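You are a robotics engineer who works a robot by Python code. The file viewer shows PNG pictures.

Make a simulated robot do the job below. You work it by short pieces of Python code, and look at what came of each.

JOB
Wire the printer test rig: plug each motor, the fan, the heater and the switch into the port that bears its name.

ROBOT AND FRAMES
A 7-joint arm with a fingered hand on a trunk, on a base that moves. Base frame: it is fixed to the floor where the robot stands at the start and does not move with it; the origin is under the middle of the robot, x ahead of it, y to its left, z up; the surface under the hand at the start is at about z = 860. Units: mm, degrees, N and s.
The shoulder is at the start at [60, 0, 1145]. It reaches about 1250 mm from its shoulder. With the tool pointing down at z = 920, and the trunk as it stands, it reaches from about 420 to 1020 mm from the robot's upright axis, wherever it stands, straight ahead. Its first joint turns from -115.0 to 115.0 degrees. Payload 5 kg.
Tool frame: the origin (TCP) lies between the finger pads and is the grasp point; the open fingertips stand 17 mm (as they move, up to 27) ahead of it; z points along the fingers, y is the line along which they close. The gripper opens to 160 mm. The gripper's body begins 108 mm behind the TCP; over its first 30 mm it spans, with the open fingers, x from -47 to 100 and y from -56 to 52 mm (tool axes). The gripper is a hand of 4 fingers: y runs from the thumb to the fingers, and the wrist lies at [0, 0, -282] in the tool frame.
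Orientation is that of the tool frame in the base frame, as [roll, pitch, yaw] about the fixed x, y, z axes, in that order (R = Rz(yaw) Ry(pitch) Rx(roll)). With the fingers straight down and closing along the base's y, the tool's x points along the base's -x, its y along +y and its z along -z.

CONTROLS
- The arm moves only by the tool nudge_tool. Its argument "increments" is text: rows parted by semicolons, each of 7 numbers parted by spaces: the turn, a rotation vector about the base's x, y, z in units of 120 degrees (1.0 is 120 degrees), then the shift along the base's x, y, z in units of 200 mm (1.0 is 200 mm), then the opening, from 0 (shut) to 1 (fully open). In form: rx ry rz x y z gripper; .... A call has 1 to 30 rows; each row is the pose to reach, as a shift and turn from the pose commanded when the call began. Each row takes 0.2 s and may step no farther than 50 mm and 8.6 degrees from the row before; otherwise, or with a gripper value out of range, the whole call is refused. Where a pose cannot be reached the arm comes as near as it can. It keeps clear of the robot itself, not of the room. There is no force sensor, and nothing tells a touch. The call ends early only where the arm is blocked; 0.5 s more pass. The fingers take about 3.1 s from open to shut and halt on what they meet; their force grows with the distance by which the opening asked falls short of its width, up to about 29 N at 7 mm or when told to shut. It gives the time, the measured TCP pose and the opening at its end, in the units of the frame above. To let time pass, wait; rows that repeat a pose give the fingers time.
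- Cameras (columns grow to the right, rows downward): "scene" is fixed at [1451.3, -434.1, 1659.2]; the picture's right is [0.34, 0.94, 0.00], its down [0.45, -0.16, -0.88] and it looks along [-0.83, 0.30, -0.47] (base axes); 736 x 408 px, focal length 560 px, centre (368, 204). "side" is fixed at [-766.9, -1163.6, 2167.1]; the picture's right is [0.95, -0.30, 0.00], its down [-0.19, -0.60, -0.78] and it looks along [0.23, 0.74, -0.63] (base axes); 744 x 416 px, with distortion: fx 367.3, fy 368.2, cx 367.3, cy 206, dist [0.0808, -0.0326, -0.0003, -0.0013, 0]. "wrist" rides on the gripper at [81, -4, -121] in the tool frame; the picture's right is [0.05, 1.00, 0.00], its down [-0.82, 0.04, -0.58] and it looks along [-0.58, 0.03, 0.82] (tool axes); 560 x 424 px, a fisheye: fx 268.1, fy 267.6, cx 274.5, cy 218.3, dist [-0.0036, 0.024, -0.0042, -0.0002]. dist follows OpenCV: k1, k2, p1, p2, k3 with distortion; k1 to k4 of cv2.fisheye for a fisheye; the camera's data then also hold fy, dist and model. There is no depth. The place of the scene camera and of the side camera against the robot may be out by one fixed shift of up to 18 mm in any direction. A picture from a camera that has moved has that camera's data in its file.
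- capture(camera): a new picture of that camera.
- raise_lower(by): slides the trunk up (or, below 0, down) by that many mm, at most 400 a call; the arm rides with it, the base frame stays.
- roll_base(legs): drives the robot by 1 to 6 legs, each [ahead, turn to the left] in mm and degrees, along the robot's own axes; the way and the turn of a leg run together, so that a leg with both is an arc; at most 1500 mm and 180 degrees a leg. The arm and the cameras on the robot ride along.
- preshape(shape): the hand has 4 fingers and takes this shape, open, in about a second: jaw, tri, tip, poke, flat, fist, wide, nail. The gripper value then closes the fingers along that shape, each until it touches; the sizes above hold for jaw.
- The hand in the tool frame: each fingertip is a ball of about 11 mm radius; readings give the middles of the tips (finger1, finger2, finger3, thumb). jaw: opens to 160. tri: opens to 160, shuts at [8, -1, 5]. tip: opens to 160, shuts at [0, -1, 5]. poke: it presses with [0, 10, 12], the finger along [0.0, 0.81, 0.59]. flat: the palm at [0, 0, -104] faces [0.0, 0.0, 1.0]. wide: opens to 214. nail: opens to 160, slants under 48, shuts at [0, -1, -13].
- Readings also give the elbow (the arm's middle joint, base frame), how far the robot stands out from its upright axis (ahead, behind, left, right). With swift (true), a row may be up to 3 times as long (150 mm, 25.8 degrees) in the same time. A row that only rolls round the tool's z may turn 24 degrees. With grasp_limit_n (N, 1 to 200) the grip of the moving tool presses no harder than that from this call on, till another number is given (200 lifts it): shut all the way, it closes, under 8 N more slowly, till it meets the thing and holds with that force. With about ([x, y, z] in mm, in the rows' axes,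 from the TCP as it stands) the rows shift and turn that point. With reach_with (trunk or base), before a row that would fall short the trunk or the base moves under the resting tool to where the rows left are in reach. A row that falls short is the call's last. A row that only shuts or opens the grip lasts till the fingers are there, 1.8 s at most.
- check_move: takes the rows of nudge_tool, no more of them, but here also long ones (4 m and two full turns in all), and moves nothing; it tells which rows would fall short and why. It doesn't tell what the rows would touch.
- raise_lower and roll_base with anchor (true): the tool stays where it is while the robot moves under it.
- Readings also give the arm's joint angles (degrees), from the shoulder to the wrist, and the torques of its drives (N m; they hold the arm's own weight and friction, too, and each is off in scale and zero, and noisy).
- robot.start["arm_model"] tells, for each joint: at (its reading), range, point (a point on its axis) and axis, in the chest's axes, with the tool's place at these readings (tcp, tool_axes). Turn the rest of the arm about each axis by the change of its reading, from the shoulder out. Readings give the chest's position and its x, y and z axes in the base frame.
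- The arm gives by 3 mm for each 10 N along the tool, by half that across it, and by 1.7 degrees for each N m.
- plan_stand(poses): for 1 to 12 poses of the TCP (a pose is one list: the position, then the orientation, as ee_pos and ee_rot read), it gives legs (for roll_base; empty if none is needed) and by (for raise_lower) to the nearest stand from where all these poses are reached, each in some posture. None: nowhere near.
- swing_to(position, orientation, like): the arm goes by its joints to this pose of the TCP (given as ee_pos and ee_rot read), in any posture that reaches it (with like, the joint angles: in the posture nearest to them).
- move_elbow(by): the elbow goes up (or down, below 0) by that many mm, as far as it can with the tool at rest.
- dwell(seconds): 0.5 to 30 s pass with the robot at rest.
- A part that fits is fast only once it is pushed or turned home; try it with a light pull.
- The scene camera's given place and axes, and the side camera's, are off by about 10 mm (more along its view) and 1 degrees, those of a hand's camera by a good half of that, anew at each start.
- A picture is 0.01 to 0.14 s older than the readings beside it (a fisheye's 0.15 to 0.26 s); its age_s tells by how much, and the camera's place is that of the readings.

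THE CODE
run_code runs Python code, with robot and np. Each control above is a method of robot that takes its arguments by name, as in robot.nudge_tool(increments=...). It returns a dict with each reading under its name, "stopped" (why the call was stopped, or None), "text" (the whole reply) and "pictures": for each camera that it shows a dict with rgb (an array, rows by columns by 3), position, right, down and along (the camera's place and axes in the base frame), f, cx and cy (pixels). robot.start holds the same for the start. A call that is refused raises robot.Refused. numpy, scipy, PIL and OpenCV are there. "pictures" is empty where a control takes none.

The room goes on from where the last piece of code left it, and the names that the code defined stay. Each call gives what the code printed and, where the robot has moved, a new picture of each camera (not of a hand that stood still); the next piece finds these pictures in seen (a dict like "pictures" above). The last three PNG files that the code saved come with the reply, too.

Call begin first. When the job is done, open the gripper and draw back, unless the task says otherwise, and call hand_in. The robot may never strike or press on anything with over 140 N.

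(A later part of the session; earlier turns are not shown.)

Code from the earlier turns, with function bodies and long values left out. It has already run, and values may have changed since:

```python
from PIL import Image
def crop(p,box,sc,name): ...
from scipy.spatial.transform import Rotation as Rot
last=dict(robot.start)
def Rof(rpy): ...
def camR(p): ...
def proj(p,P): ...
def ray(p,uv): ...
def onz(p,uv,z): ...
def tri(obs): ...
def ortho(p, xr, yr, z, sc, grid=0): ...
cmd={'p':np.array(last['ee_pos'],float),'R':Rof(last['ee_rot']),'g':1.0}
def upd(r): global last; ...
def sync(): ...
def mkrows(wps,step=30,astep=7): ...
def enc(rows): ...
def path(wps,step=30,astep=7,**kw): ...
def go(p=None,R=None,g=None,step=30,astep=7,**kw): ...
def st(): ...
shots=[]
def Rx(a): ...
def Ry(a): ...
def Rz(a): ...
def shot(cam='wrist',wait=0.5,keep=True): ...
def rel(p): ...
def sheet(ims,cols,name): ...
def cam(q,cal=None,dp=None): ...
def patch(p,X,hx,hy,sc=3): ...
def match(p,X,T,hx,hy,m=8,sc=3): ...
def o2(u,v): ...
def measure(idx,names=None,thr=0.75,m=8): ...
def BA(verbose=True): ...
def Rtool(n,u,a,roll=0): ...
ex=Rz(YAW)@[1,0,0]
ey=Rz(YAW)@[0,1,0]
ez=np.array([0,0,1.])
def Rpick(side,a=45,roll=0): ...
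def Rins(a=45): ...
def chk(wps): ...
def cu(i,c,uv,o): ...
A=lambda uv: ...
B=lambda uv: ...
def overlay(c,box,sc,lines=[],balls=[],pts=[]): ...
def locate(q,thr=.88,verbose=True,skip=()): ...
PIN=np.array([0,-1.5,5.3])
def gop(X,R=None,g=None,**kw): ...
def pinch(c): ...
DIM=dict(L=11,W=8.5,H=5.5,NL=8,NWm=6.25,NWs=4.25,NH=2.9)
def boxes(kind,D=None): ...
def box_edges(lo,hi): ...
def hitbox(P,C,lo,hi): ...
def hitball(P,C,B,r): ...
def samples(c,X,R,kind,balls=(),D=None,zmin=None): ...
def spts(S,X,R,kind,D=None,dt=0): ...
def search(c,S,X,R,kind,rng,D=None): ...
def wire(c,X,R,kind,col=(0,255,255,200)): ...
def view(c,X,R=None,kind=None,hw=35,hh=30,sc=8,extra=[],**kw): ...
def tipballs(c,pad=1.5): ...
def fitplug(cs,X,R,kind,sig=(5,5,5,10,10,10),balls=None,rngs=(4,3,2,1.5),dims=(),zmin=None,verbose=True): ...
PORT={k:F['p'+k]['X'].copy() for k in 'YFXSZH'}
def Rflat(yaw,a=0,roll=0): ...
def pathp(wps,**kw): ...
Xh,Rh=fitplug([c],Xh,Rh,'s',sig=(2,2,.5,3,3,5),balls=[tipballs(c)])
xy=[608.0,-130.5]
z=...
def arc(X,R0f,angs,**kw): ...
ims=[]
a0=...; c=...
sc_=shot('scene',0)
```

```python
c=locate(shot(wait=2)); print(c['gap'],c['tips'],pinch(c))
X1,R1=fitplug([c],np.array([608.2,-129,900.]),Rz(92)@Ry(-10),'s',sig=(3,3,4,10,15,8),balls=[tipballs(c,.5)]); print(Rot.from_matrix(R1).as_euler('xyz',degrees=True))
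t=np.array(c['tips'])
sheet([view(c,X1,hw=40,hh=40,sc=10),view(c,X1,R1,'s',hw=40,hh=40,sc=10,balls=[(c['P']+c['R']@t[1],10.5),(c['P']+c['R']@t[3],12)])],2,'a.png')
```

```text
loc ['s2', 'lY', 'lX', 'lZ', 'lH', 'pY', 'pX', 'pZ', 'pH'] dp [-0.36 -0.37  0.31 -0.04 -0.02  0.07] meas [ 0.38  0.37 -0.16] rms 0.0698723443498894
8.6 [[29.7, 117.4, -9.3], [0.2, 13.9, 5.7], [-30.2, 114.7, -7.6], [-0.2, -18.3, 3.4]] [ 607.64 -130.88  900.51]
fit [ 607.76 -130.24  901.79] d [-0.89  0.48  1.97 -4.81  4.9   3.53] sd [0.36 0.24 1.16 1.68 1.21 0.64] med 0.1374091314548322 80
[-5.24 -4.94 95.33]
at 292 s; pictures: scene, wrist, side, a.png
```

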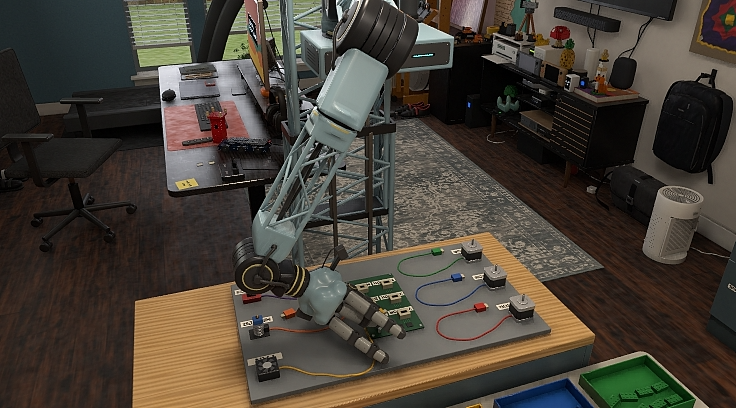

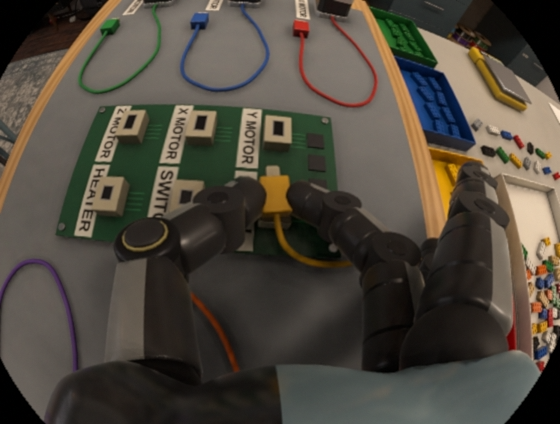

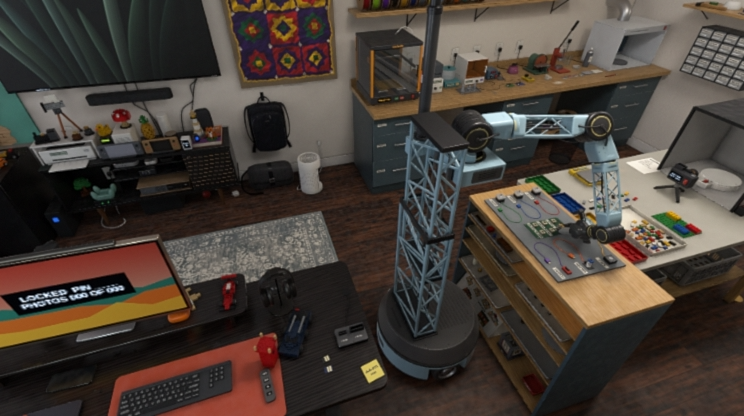

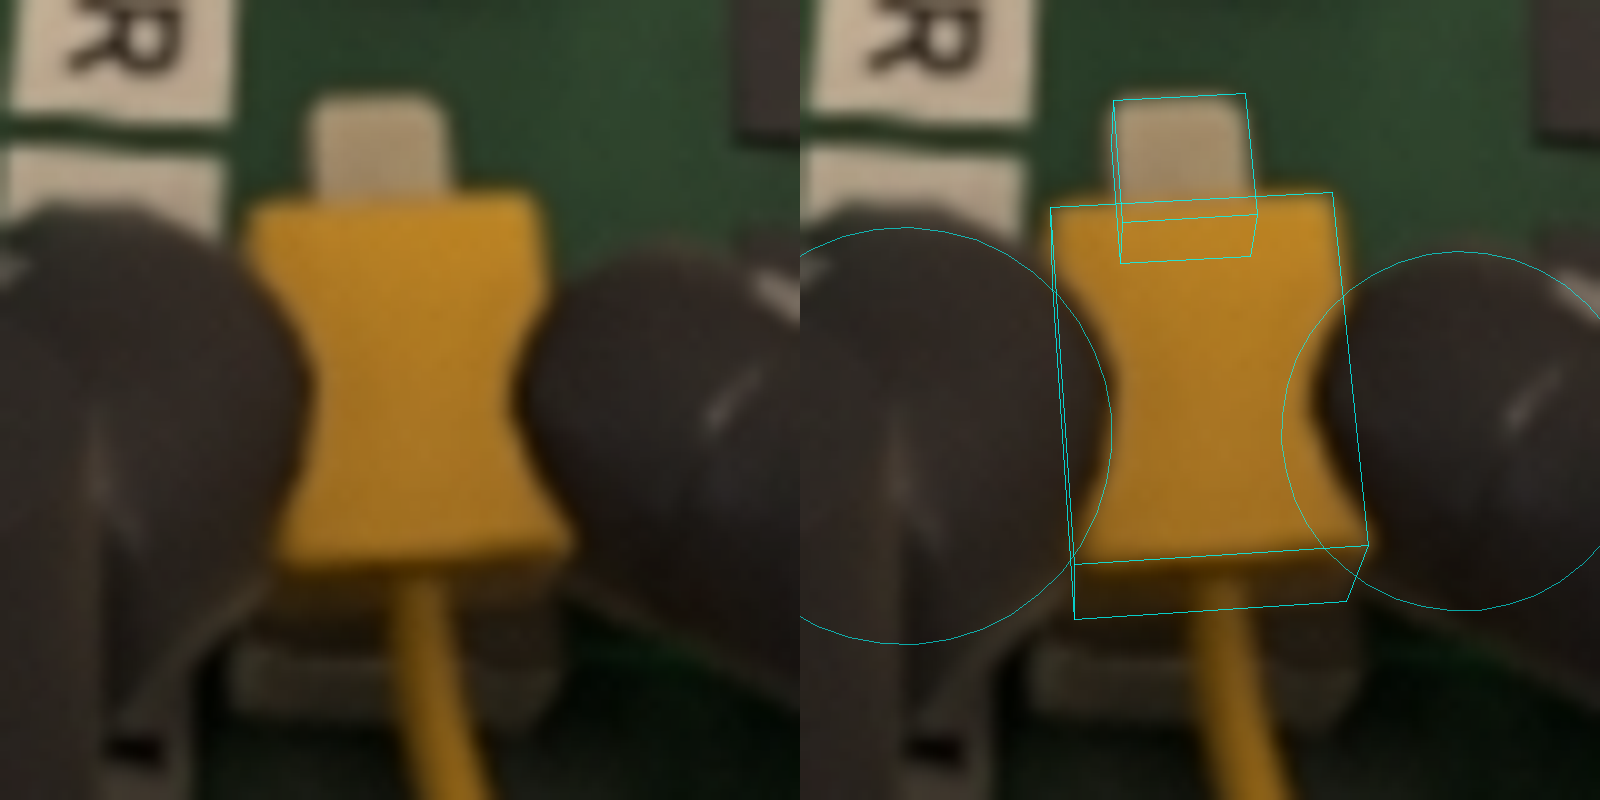

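```python
ims=[]
go(g=.11); c=locate(shot(wait=1.5)); print(c['gap'],c['tips'],pinch(c)); ims.append(view(c,X1,hw=40,hh=40,sc=7))
go(g=.04,grasp_limit_n=5); c=locate(shot(wait=1.5)); print(c['gap'],c['tips'],pinch(c)); ims.append(view(c,X1,hw=40,hh=40,sc=7))
c=locate(shot(wait=3)); print(c['gap'],c['tips'],pinch(c)); ims.append(view(c,X1,hw=40,hh=40,sc=7))
sheet(ims,3,'a.png')
```

```text
loc ['s4', 'lY', 'lX', 'lZ', 'lH', 'pY', 'pX', 'pZ', 'pH'] dp [-0.29 -0.31  0.23 -0.06  0.05  0.12] meas [ 0.48  0.37 -0.16] rms 0.09680384735479013
17.0 [[30.4, 117.0, -7.7], [-0.7, 17.6, 6.3], [-30.2, 114.7, -7.6], [-0.2, -22.2, 4.3]] [ 607.7  -130.81  900.43]
loc ['s2', 'lY', 'lX', 'lZ', 'lH', 'pY', 'pX', 'pZ', 'pH'] dp [-0.41 -0.41  0.23  0.02 -0.03  0.03] meas [ 0.48  0.37 -0.16] rms 0.06160559583032199
12.3 [[29.7, 100.3, 0.9], [-0.1, 14.2, 6.3], [-29.4, 108.1, -2.2], [0.5, -19.4, 4.3]] [ 607.59 -130.91  900.43]
loc ['s2', 'lY', 'lX', 'lZ', 'lH', 'pY', 'pX', 'pZ', 'pH'] dp [-0.4  -0.42  0.24  0.01 -0.04  0.03] meas [ 0.48  0.47 -0.16] rms 0.06618574539003812
12.3 [[29.7, 100.3, 0.9], [-0.1, 14.2, 6.3], [-29.4, 108.1, -2.2], [0.5, -19.4, 4.3]] [ 607.6  -130.92  900.44]
at 300 s; pictures: scene, wrist, side, a.png
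```

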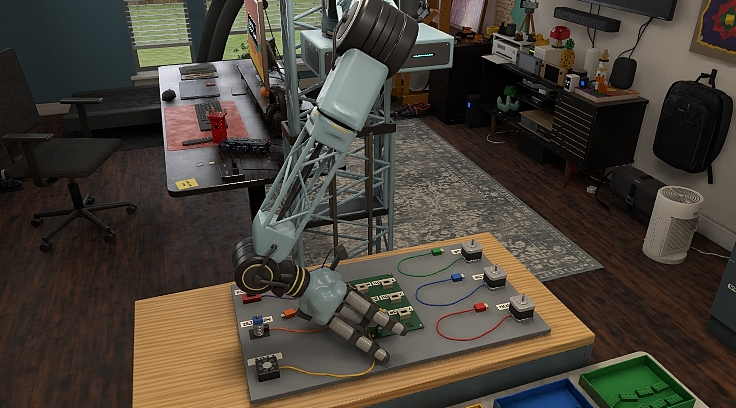

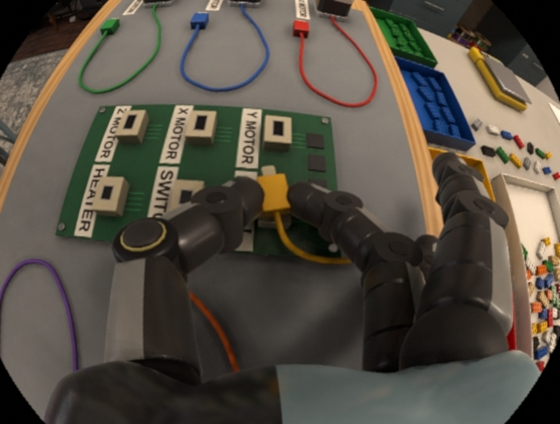

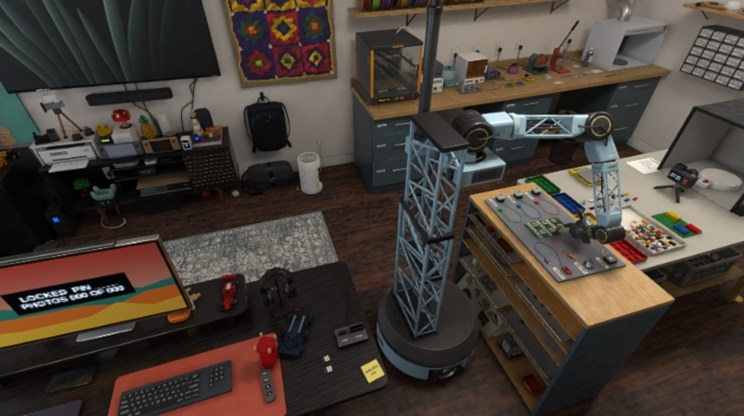

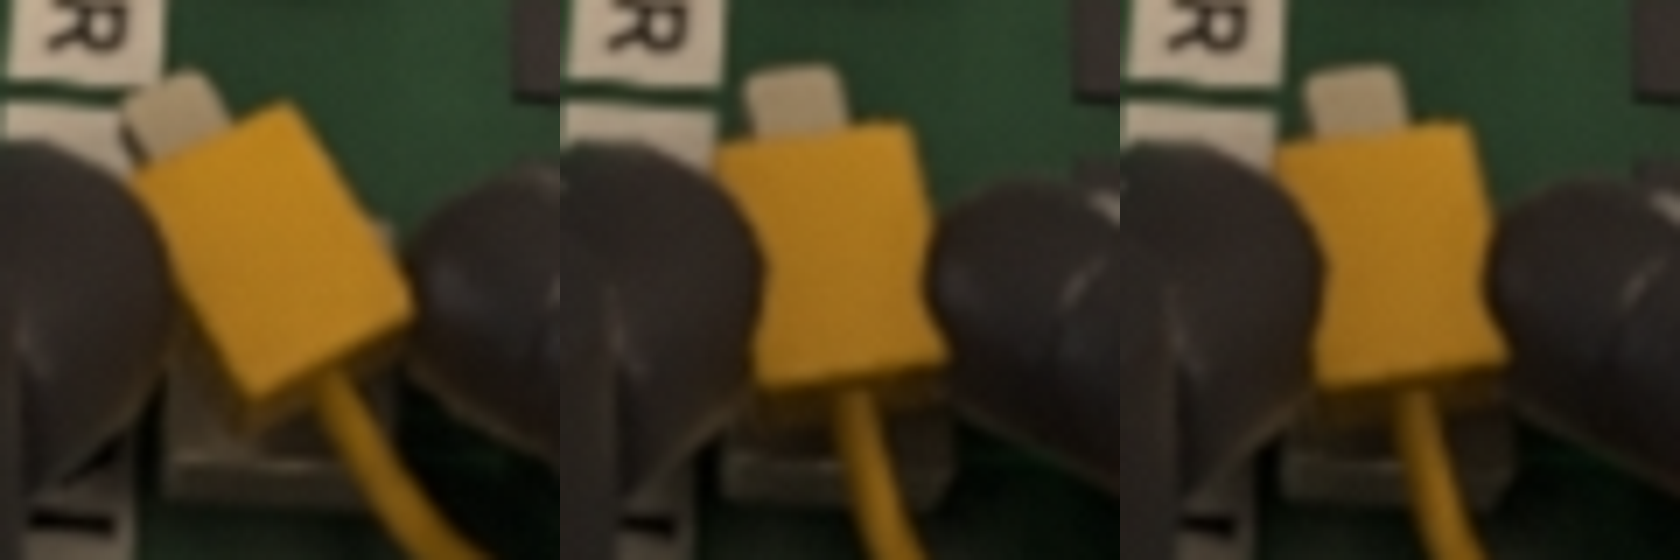

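```python
ims=[]
go(g=.04,grasp_limit_n=12); c=locate(shot(wait=1.5)); print(c['gap'],c['tips'],pinch(c)); ims.append(view(c,pinch(c),hw=40,hh=40,sc=7))
cped=c
go(cmd['p']+[0,0,3],step=1); c=locate(shot(wait=1)); print(c['gap'],c['tips'],pinch(c)); ims.append(view(c,pinch(c),hw=40,hh=40,sc=7))
go(cmd['p']+[0,0,12],step=3); c=locate(shot(wait=3)); print(c['gap'],c['tips'],pinch(c)); ims.append(view(c,pinch(c),hw=40,hh=40,sc=7))
sheet(ims,3,'a.png')
```

```text
loc ['s2', 'lY', 'lX', 'lZ', 'lH', 'pY', 'pX', 'pZ', 'pH'] dp [-0.4  -0.28  0.07  0.02  0.01  0.06] meas [ 0.48  0.47 -0.16] rms 0.05466601958914185
9.9 [[30.0, 94.6, 4.3], [-0.1, 14.2, 6.3], [-30.0, 99.0, 3.1], [-0.2, -18.5, 3.6]] [ 607.6  -130.78  900.27]
loc ['s2', 's4', 'lX', 'lZ', 'lH', 'pY', 'pX', 'pZ', 'pH'] dp [-0.14 -0.45  0.12 -0.03  0.04  0.09] meas [ 0.88 -0.53 -0.06] rms 0.10883322331773401
9.9 [[30.0, 94.6, 4.3], [-0.1, 14.2, 6.3], [-30.0, 99.0, 3.1], [-0.2, -18.5, 3.6]] [ 607.85 -130.95  903.32]
loc ['s2', 's4', 'lY', 'lX', 'lZ', 'lH', 'pY', 'pX', 'pZ', 'pH'] dp [-0.21 -0.19 -0.34 -0.01  0.03  0.08] meas [ 0.28 -0.43 -0.06] rms 0.05710900473787444
9.9 [[30.0, 94.6, 4.3], [-0.1, 14.2, 6.3], [-30.0, 99.0, 3.1], [-0.2, -18.5, 3.6]] [ 607.78 -130.69  914.86]
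at 308 s; pictures: scene, wrist, side, a.png
```

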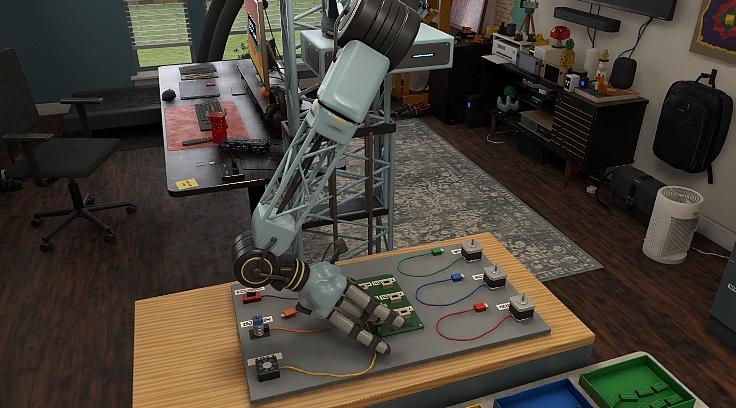

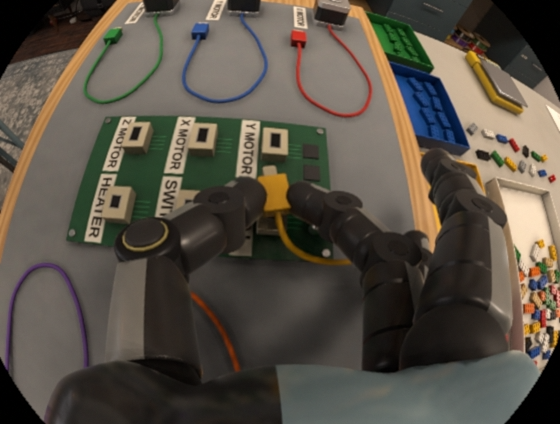

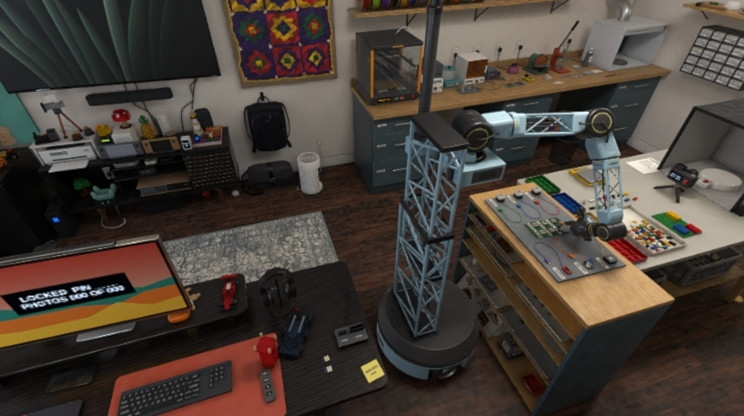

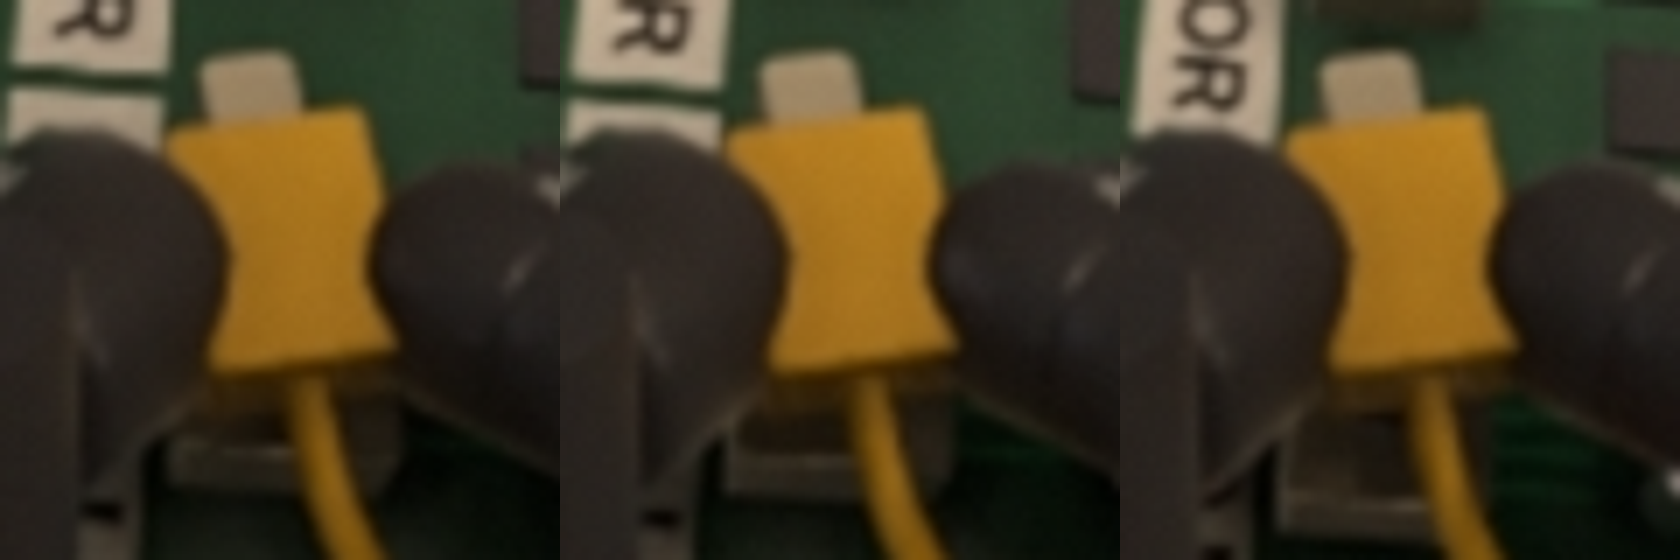

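```python
X0=np.array([607.5,-127,898.9]);R0=Rz(101)
Xa,Ra=fitplug([cped],X0,R0,'s',sig=(3,3,.5,2,2,8),balls=[tipballs(cped,.5)]); print(Rot.from_matrix(Ra).as_euler('xyz',degrees=True))
Xb,Rb=fitplug([cped],Xa,Ra,'s',sig=(3,3,6,15,15,8),balls=[tipballs(cped,.5)]); print(Rot.from_matrix(Rb).as_euler('xyz',degrees=True))
def inhand(c,X,R): return (X-c['P'])@c['R'], c['R'].T@R
def world(c,h): return c['P']+c['R']@h[0], c['R']@h[1]
print(inhand(cped,Xa,Ra),inhand(cped,Xb,Rb))
sheet([view(cped,Xa,Ra,'s',hw=30,hh=36,sc=12),view(cped,Xb,Rb,'s',hw=30,hh=36,sc=12)],2,'a.png')
```

```text
fit [ 607.85 -128.24  899.01] d [-1.29 -0.11  0.11 -1.21 -1.58  0.88] sd [0.26 0.27 0.47 1.7  1.08 1.13] med 0.19792929378039195 62
[ -1.22  -1.57 101.9 ]
fit [ 607.76 -128.84  900.19] d [-0.53  0.19  1.2  -4.11 -0.15 -0.75] sd [0.61 0.36 1.37 2.22 1.34 0.96] med 0.15479839344881405 66
[ -5.31  -1.77 101.16]
(array([ 0.42, -1.41,  8.11]), array([[ 0.6 , -0.08,  0.8 ],
       [-0.23, -0.97,  0.07],
       [ 0.77, -0.22, -0.6 ]])) (array([ 1.04, -1.39,  6.94]), array([[ 0.6 , -0.13,  0.79],
       [-0.21, -0.98,  0.  ],
       [ 0.77, -0.17, -0.61]]))
at 308 s; pictures: a.png
```

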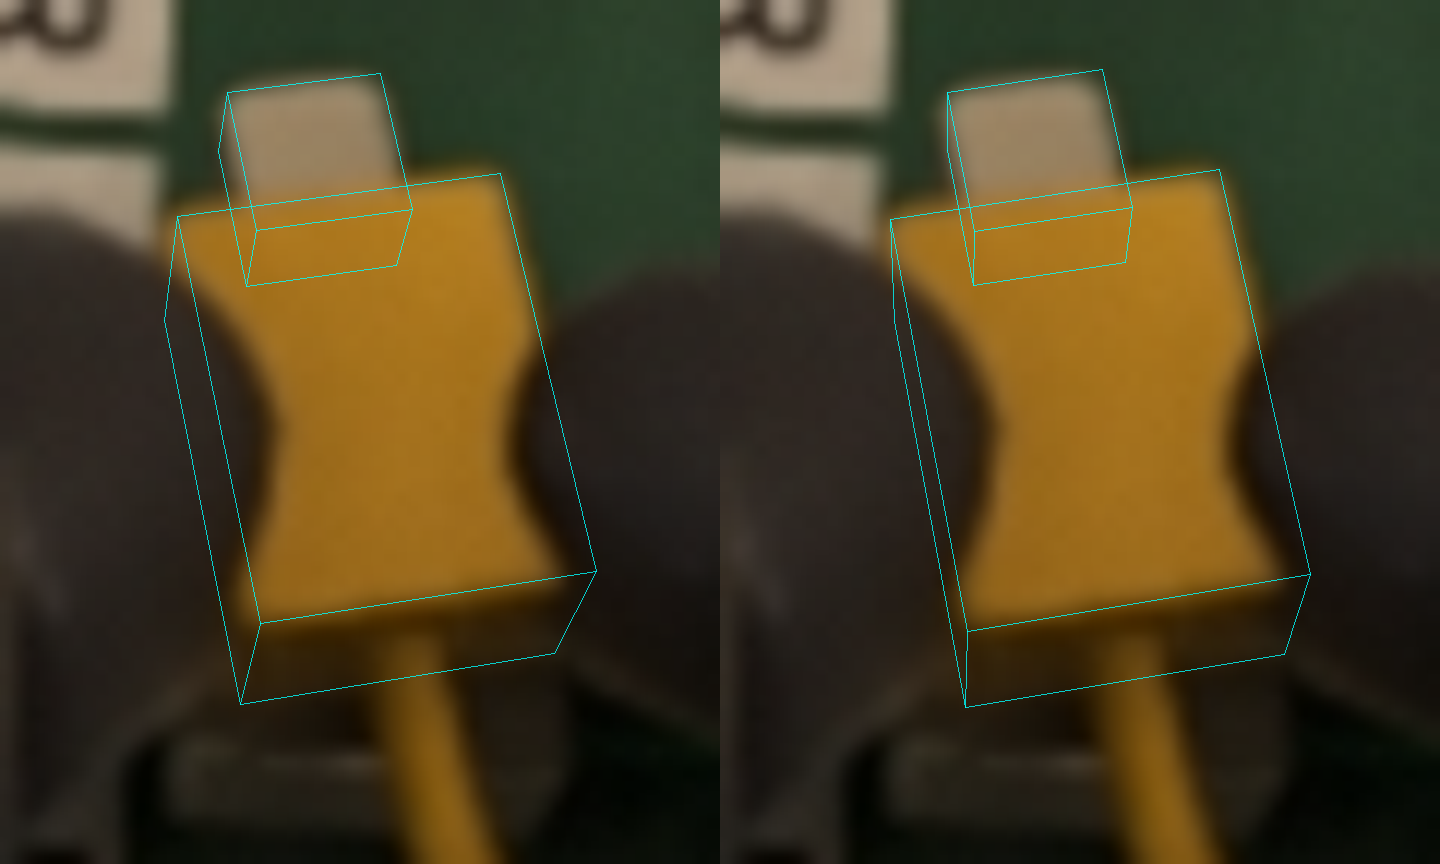

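```python
Xm=(Xa*2+Xb)/3; Rm=Rot.from_matrix([Ra,Ra,Rb]).mean().as_matrix()
H=inhand(cped,Xm,Rm)
RPLUG=np.stack([-ez,np.cross(-ex,-ez),-ex],1); print(RPLUG,np.linalg.det(RPLUG))
NOSE=np.array([DIM['L']+DIM['NL'],0,0])
def handfor(tip,H,Rp=None):
    Rp=RPLUG if Rp is None else Rp
    R=Rp@H[1].T; return np.array(tip,float)-Rp@NOSE-R@H[0],R
gop([609,-131,940],step=8)
P,R=handfor(PORT['F']+[0,0,22],H); print(P,R[:,2],R[:,1])
Rmid=Rflat(88.55+20,0)
pathp([([609,-131,942],Rmid)],step=8,astep=5); go(P,R,step=8,astep=5); st()
c=locate(shot()); print(c['gap'],c['tips'])
def portlines(k,col=(255,0,255,220)):
    w=(6.3 if k in 'XYZ' else 4.3); P=PORT[k]
    return [(np.array([P+ex*a*sx+ey*b*sy for sx,sy in [(1,1),(1,-1),(-1,-1),(-1,1),(1,1)]]),col) for a,b in [(3.5,w),(10,12.5)]]
X,Rr=world(c,H)
view(c,X+Rr@[10,0,0],hw=60,hh=60,sc=8,extra=wire(c,X,Rr,'s')+portlines('F')).save('a.png')
sheet([ortho(cam(shots[i]),(PORT[k][0]-14,PORT[k][0]+14),(PORT[k][1]-16,PORT[k][1]+16),892.9,16,0) for i,k in [(14,'H'),(14,'Z'),(7,'S'),(7,'X'),(6,'F'),(6,'Y')]],3,'b.png')
```

```text
[[-0.   -0.03 -1.  ]
 [-0.   -1.    0.03]
 [-1.    0.   -0.  ]] 1.0
[ 605.28 -131.05  939.76] [ 0.61  0.19 -0.77] [-0.02  0.97  0.22]
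t 316.0 pos [607.2, -131.7, 941.1] rot [164.2, 36.6, 171.9] err [ 1.92 -0.65  1.34] [-0.22  0.13  0.05] gap 9.9 q [-30.0, 96.6, -51.6, 125.7, -27.2, -88.4, -20.4]
loc ['s2', 'lF', 'lX', 'pY', 'pX'] dp [ 0.19 -0.04  0.27  0.1   0.03  0.02] meas [ 1.92 -0.75  1.04] rms 0.16526878429543498
9.9 [[30.0, 94.6, 4.3], [-0.1, 14.2, 6.3], [-30.0, 99.0, 3.1], [-0.2, -18.5, 3.6]]
at 317 s; pictures: scene, wrist, side, a.png, b.png
```

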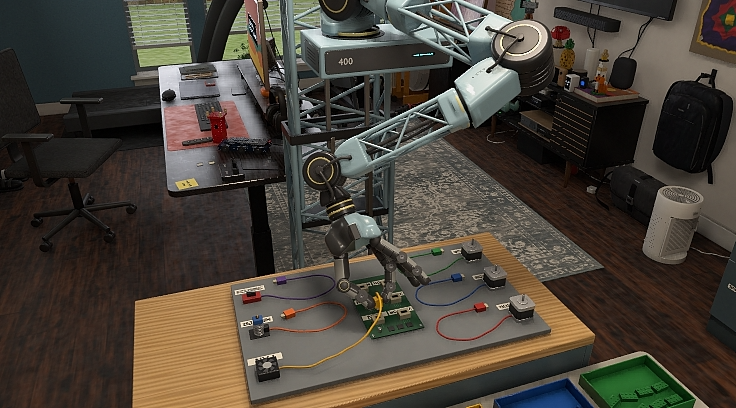

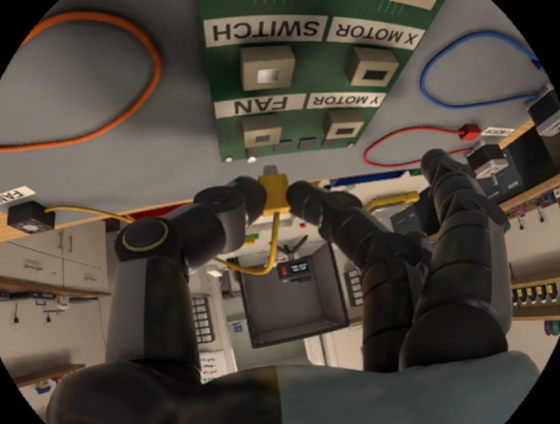

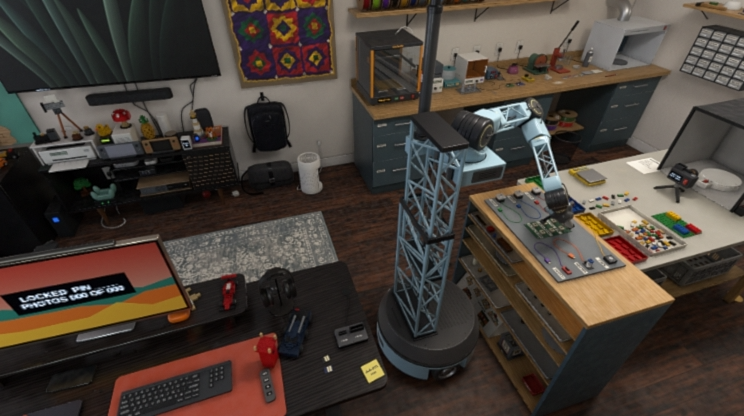

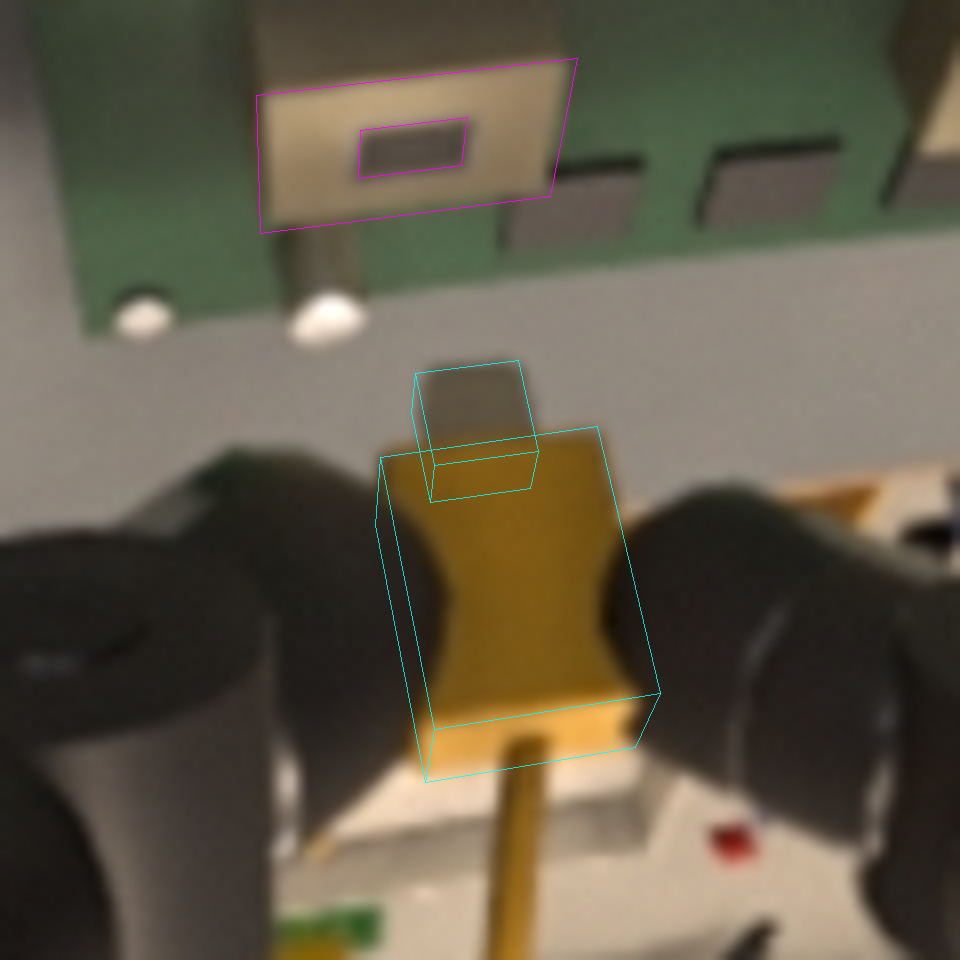

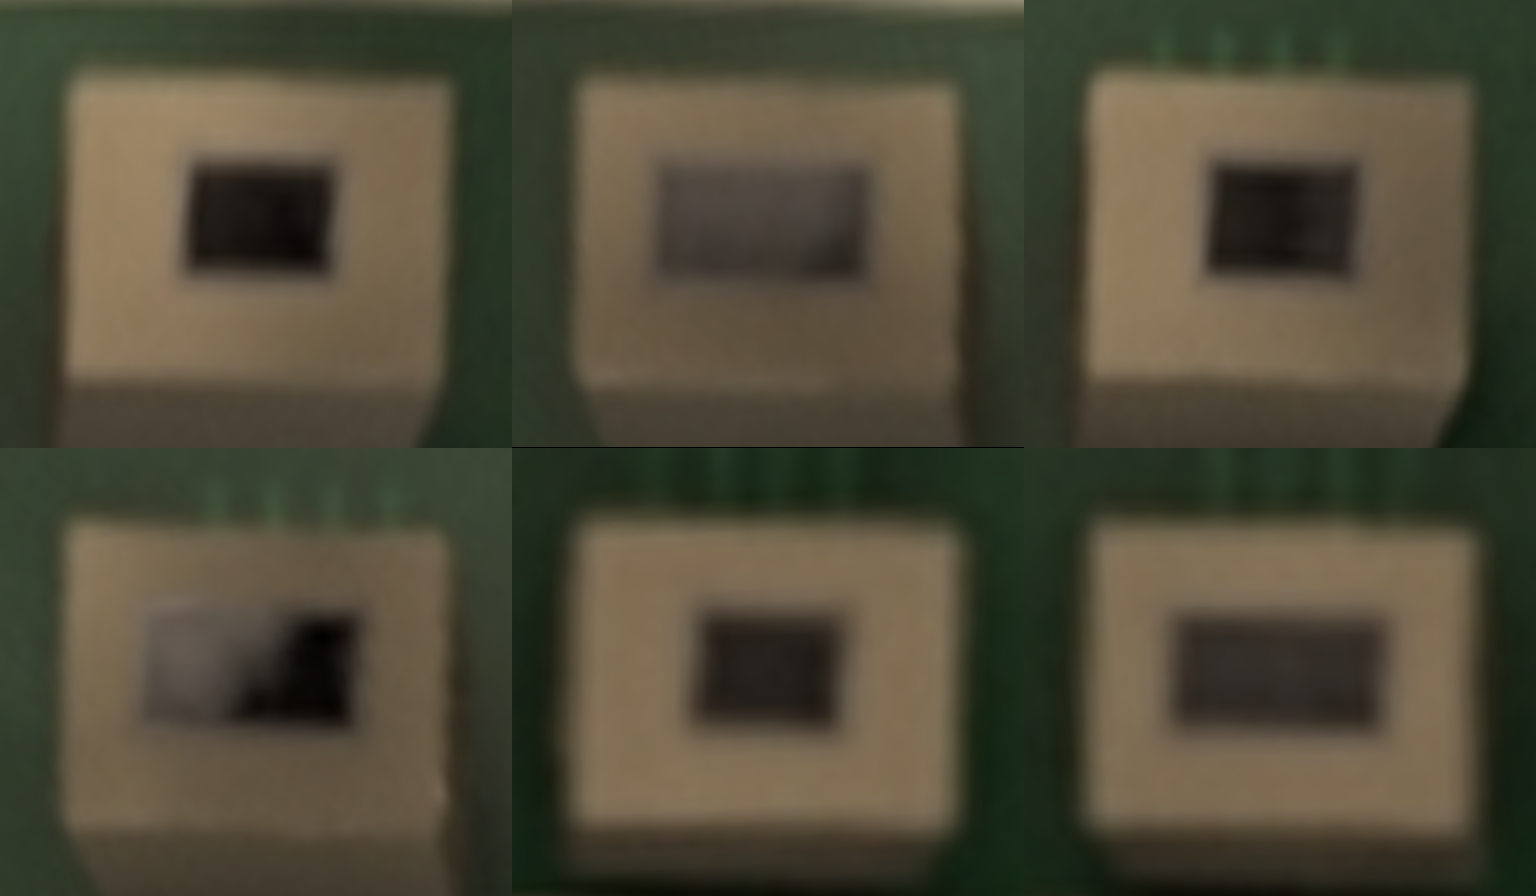

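```python
# regular port grid
G=np.array([PORT[k] for k in 'YFXSZH']); ctr=G.mean(0)
for k,(i,j) in dict(Y=(1,1),F=(1,-1),X=(0,1),S=(0,-1),Z=(-1,1),H=(-1,-1)).items():
    new=ctr+ex*55*i+ey*29*j; print(k,new-PORT[k]); PORT[k]=new
def tipof(c,H): X,R=world(c,H); return X+R@NOSE
def servo(k,dz,H,n=2,offs=(0,0),Rp=None,step=4):
    T=PORT[k]+[0,0,dz]+ex*offs[0]+ey*offs[1]; P,R=handfor(T,H,Rp); go(P+servo.corr,R,step=step); c=locate(shot(),verbose=False)
    for i in range(n-1):
        e=T-tipof(c,H)
        if np.abs(e).max()<.15: break
        servo.corr=servo.corr+e; go(P+servo.corr,R); c=locate(shot(),verbose=False)
    return c
servo.corr=np.zeros(3)
def pv(c,k,H,kind,hw=40,hh=40,sc=7):
    X,Rr=world(c,H); return view(c,X+Rr@[10,0,0],hw=hw,hh=hh,sc=sc,extra=wire(c,X,Rr,kind,(0,255,255,130))+portlines(k,(255,0,255,130)))
def rep(c,k,H):
    e=tipof(c,H)-PORT[k]; print('tip rel port',np.array([e@ex,e@ey,e[2]]),'dp',c['dp'],'gap',c['gap'],'tq',last['joint torques'])
c=servo('F',2.5,H,3); rep(c,'F',H); ims=[pv(c,'F',H,'s')]
for dz in [0.5,-1,-2.5]:
    c=servo('F',dz,H,1); rep(c,'F',H); ims.append(pv(c,'F',H,'s'))
sheet(ims,2,'a.png')
```

```text
Y [-0.18  0.1  -0.03]
F [0.13 0.04 0.04]
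X [-0.07  0.18  0.01]
S [ 0.05 -0.08 -0.  ]
Z [-0.07  0.11 -0.05]
H [ 0.15 -0.35  0.03]
tip rel port [-0.14  0.35  2.33] dp [ 0.12  0.38  0.08 -0.01 -0.06  0.08] gap 10.3 tq [0.8, -33.27, -13.87, 7.89, 0.71, -0.97, 0.52]
tip rel port [-0.12 -0.04  0.51] dp [ 0.13 -0.01  0.26 -0.01 -0.08  0.08] gap 10.6 tq [-0.45, -32.74, -11.63, 6.88, 0.45, -1.15, 0.46]
tip rel port [-0.18 -0.13 -0.52] dp [ 0.05 -0.11  0.72 -0.   -0.11  0.1 ] gap 10.4 tq [-0.36, -31.79, -12.53, 7.39, 0.26, -0.83, 0.34]
tip rel port [ 0.08  0.07 -1.56] dp [ 0.35  0.09  1.19  0.02 -0.   -0.01] gap 10.5 tq [-0.04, -31.99, -11.07, 7.28, 0.06, -0.66, 0.55]
at 323 s; pictures: scene, wrist, side, a.png
```

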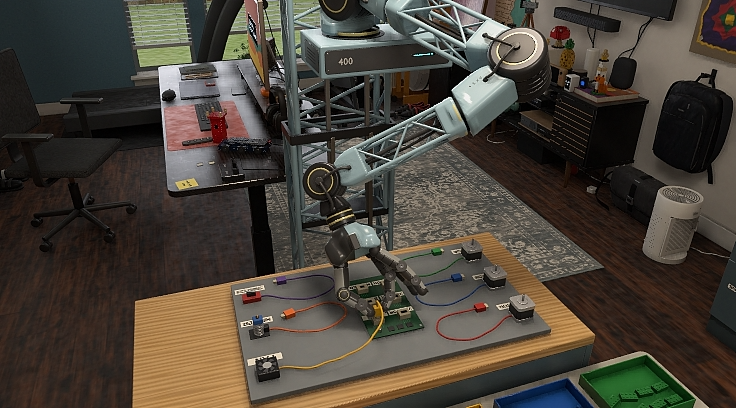

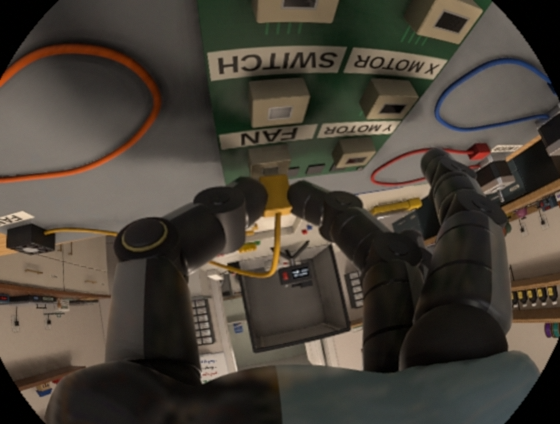

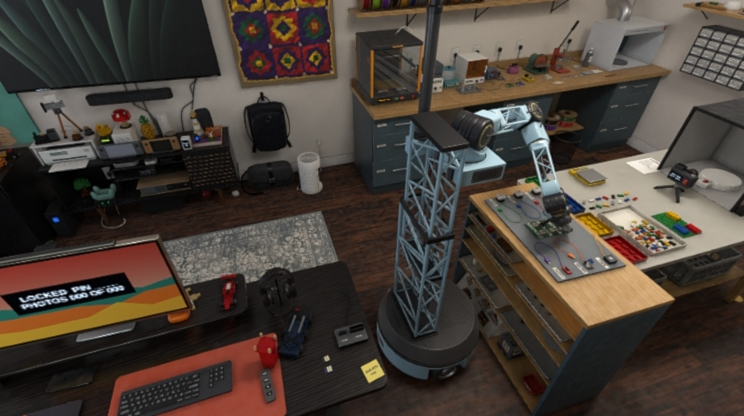

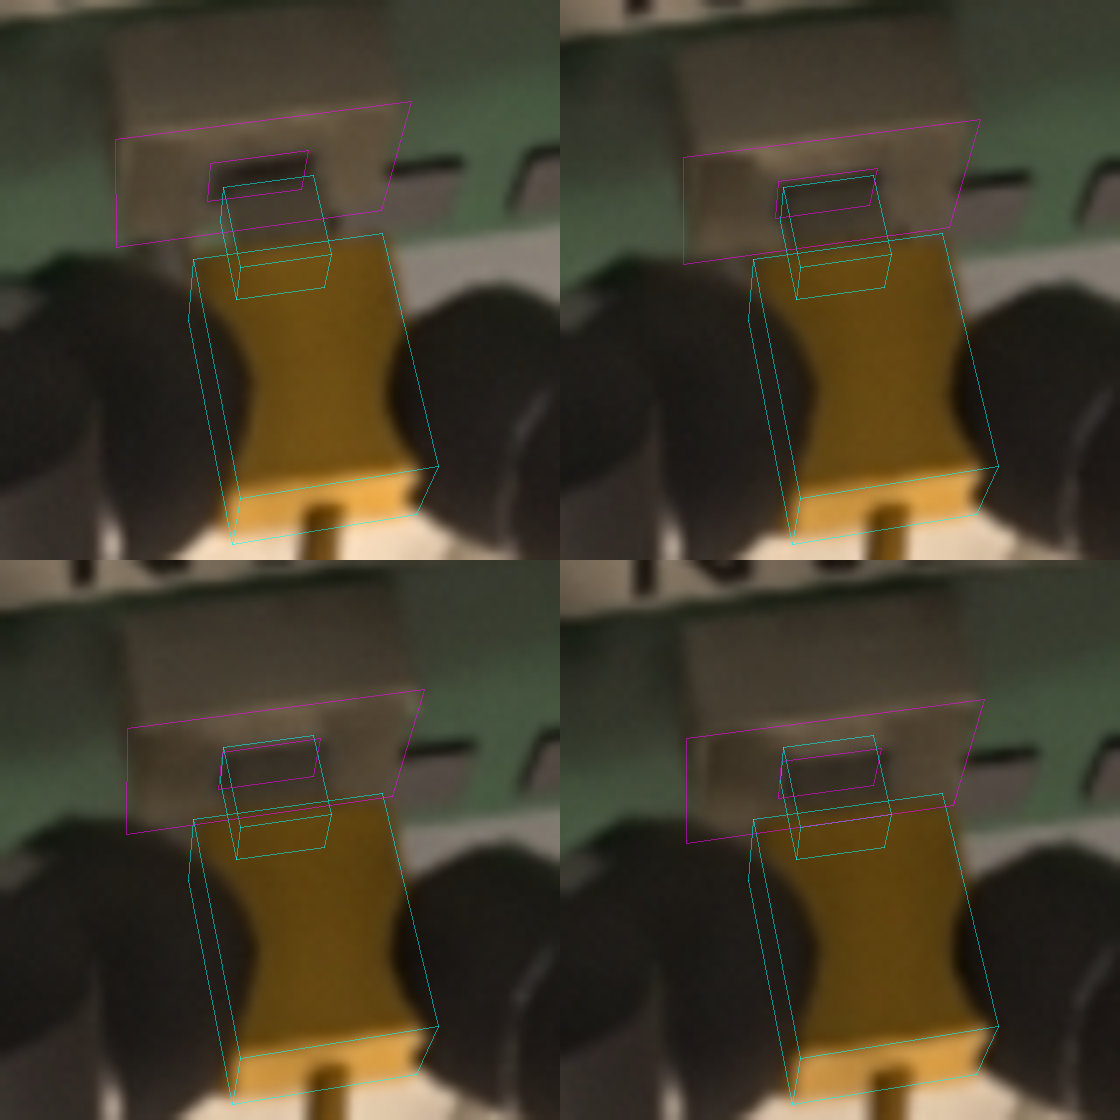

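```python
def enh(c,gain=2.5):
    d=dict(c); d['rgb']=np.clip(c['rgb'].astype(float)*gain-20,0,255).astype(np.uint8); return d
cs=[cam(q) for q in shots[-4:]]
X,Rr=world(cs[0],H)
sheet([view(enh(k),world(k,H)[0]+Rr@[12,0,0],hw=28,hh=24,sc=10) for k in cs],2,'a.png')
```

```text
at 323 s; pictures: a.png
```

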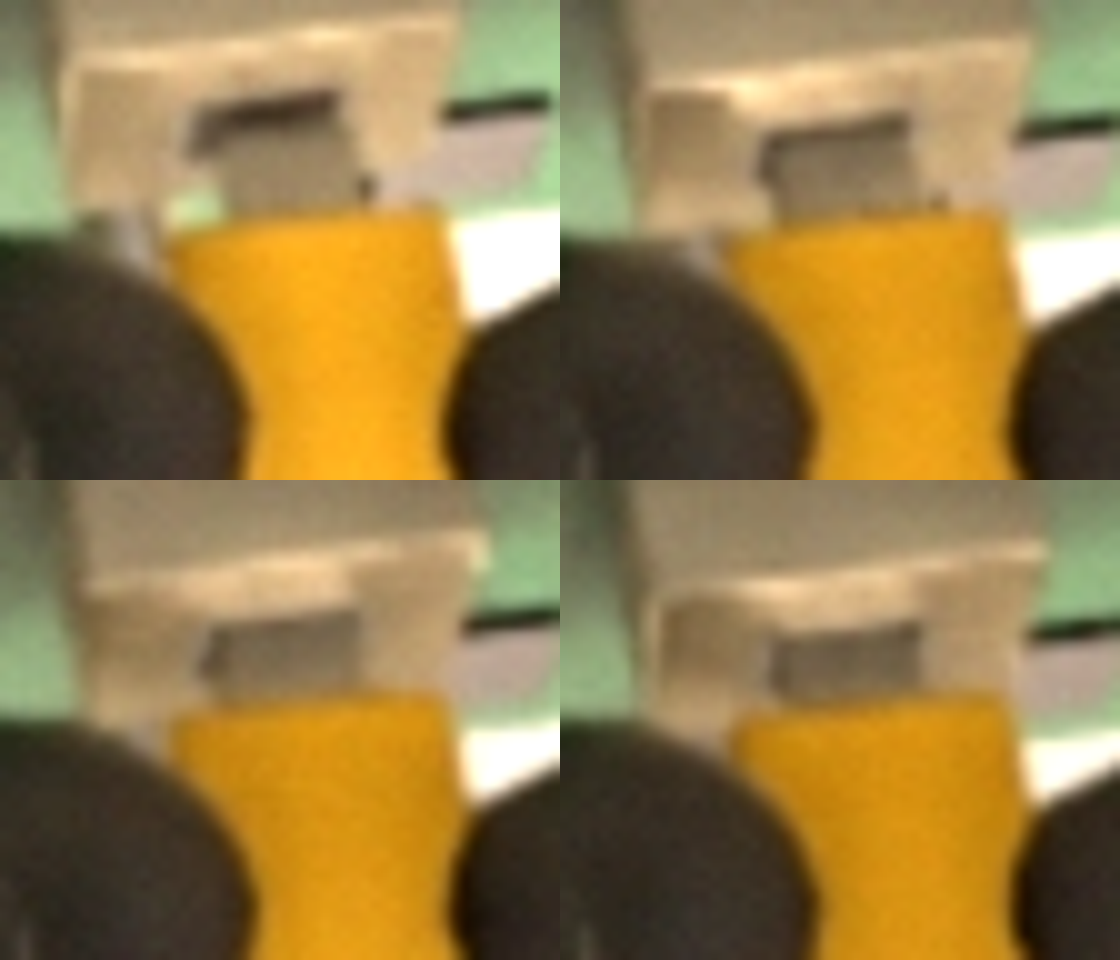

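```python
ims=[]
for dz in [-4,-5.5,-7]:
    c=servo('F',dz,H,1,offs=(0,-.3)); rep(c,'F',H); ims.append(pv(enh(c),'F',H,'s'))
    if c['dp'][2]>4: break
sheet(ims,3,'a.png')
```

```text
tip rel port [-0.28 -0.33 -4.26] dp [0. 0. 0. 0. 0. 0.] gap 10.5 tq [-0.55, -30.25, -11.42, 6.65, -0.12, -0.28, 0.55]
tip rel port [-0.69 -0.95 -2.74] dp [-0.5  -0.62  3.    0.01 -0.17  0.09] gap 10.5 tq [0.51, -29.84, -10.46, 7.08, -0.15, -0.35, 0.42]
tip rel port [-0.23  0.59 -5.74] dp [ 0.08  0.91  1.52  0.03  0.03 -0.03] gap 10.5 tq [-1.28, -29.76, -8.49, 6.47, -0.57, -0.36, 0.49]
at 326 s; pictures: scene, wrist, side, a.png
```

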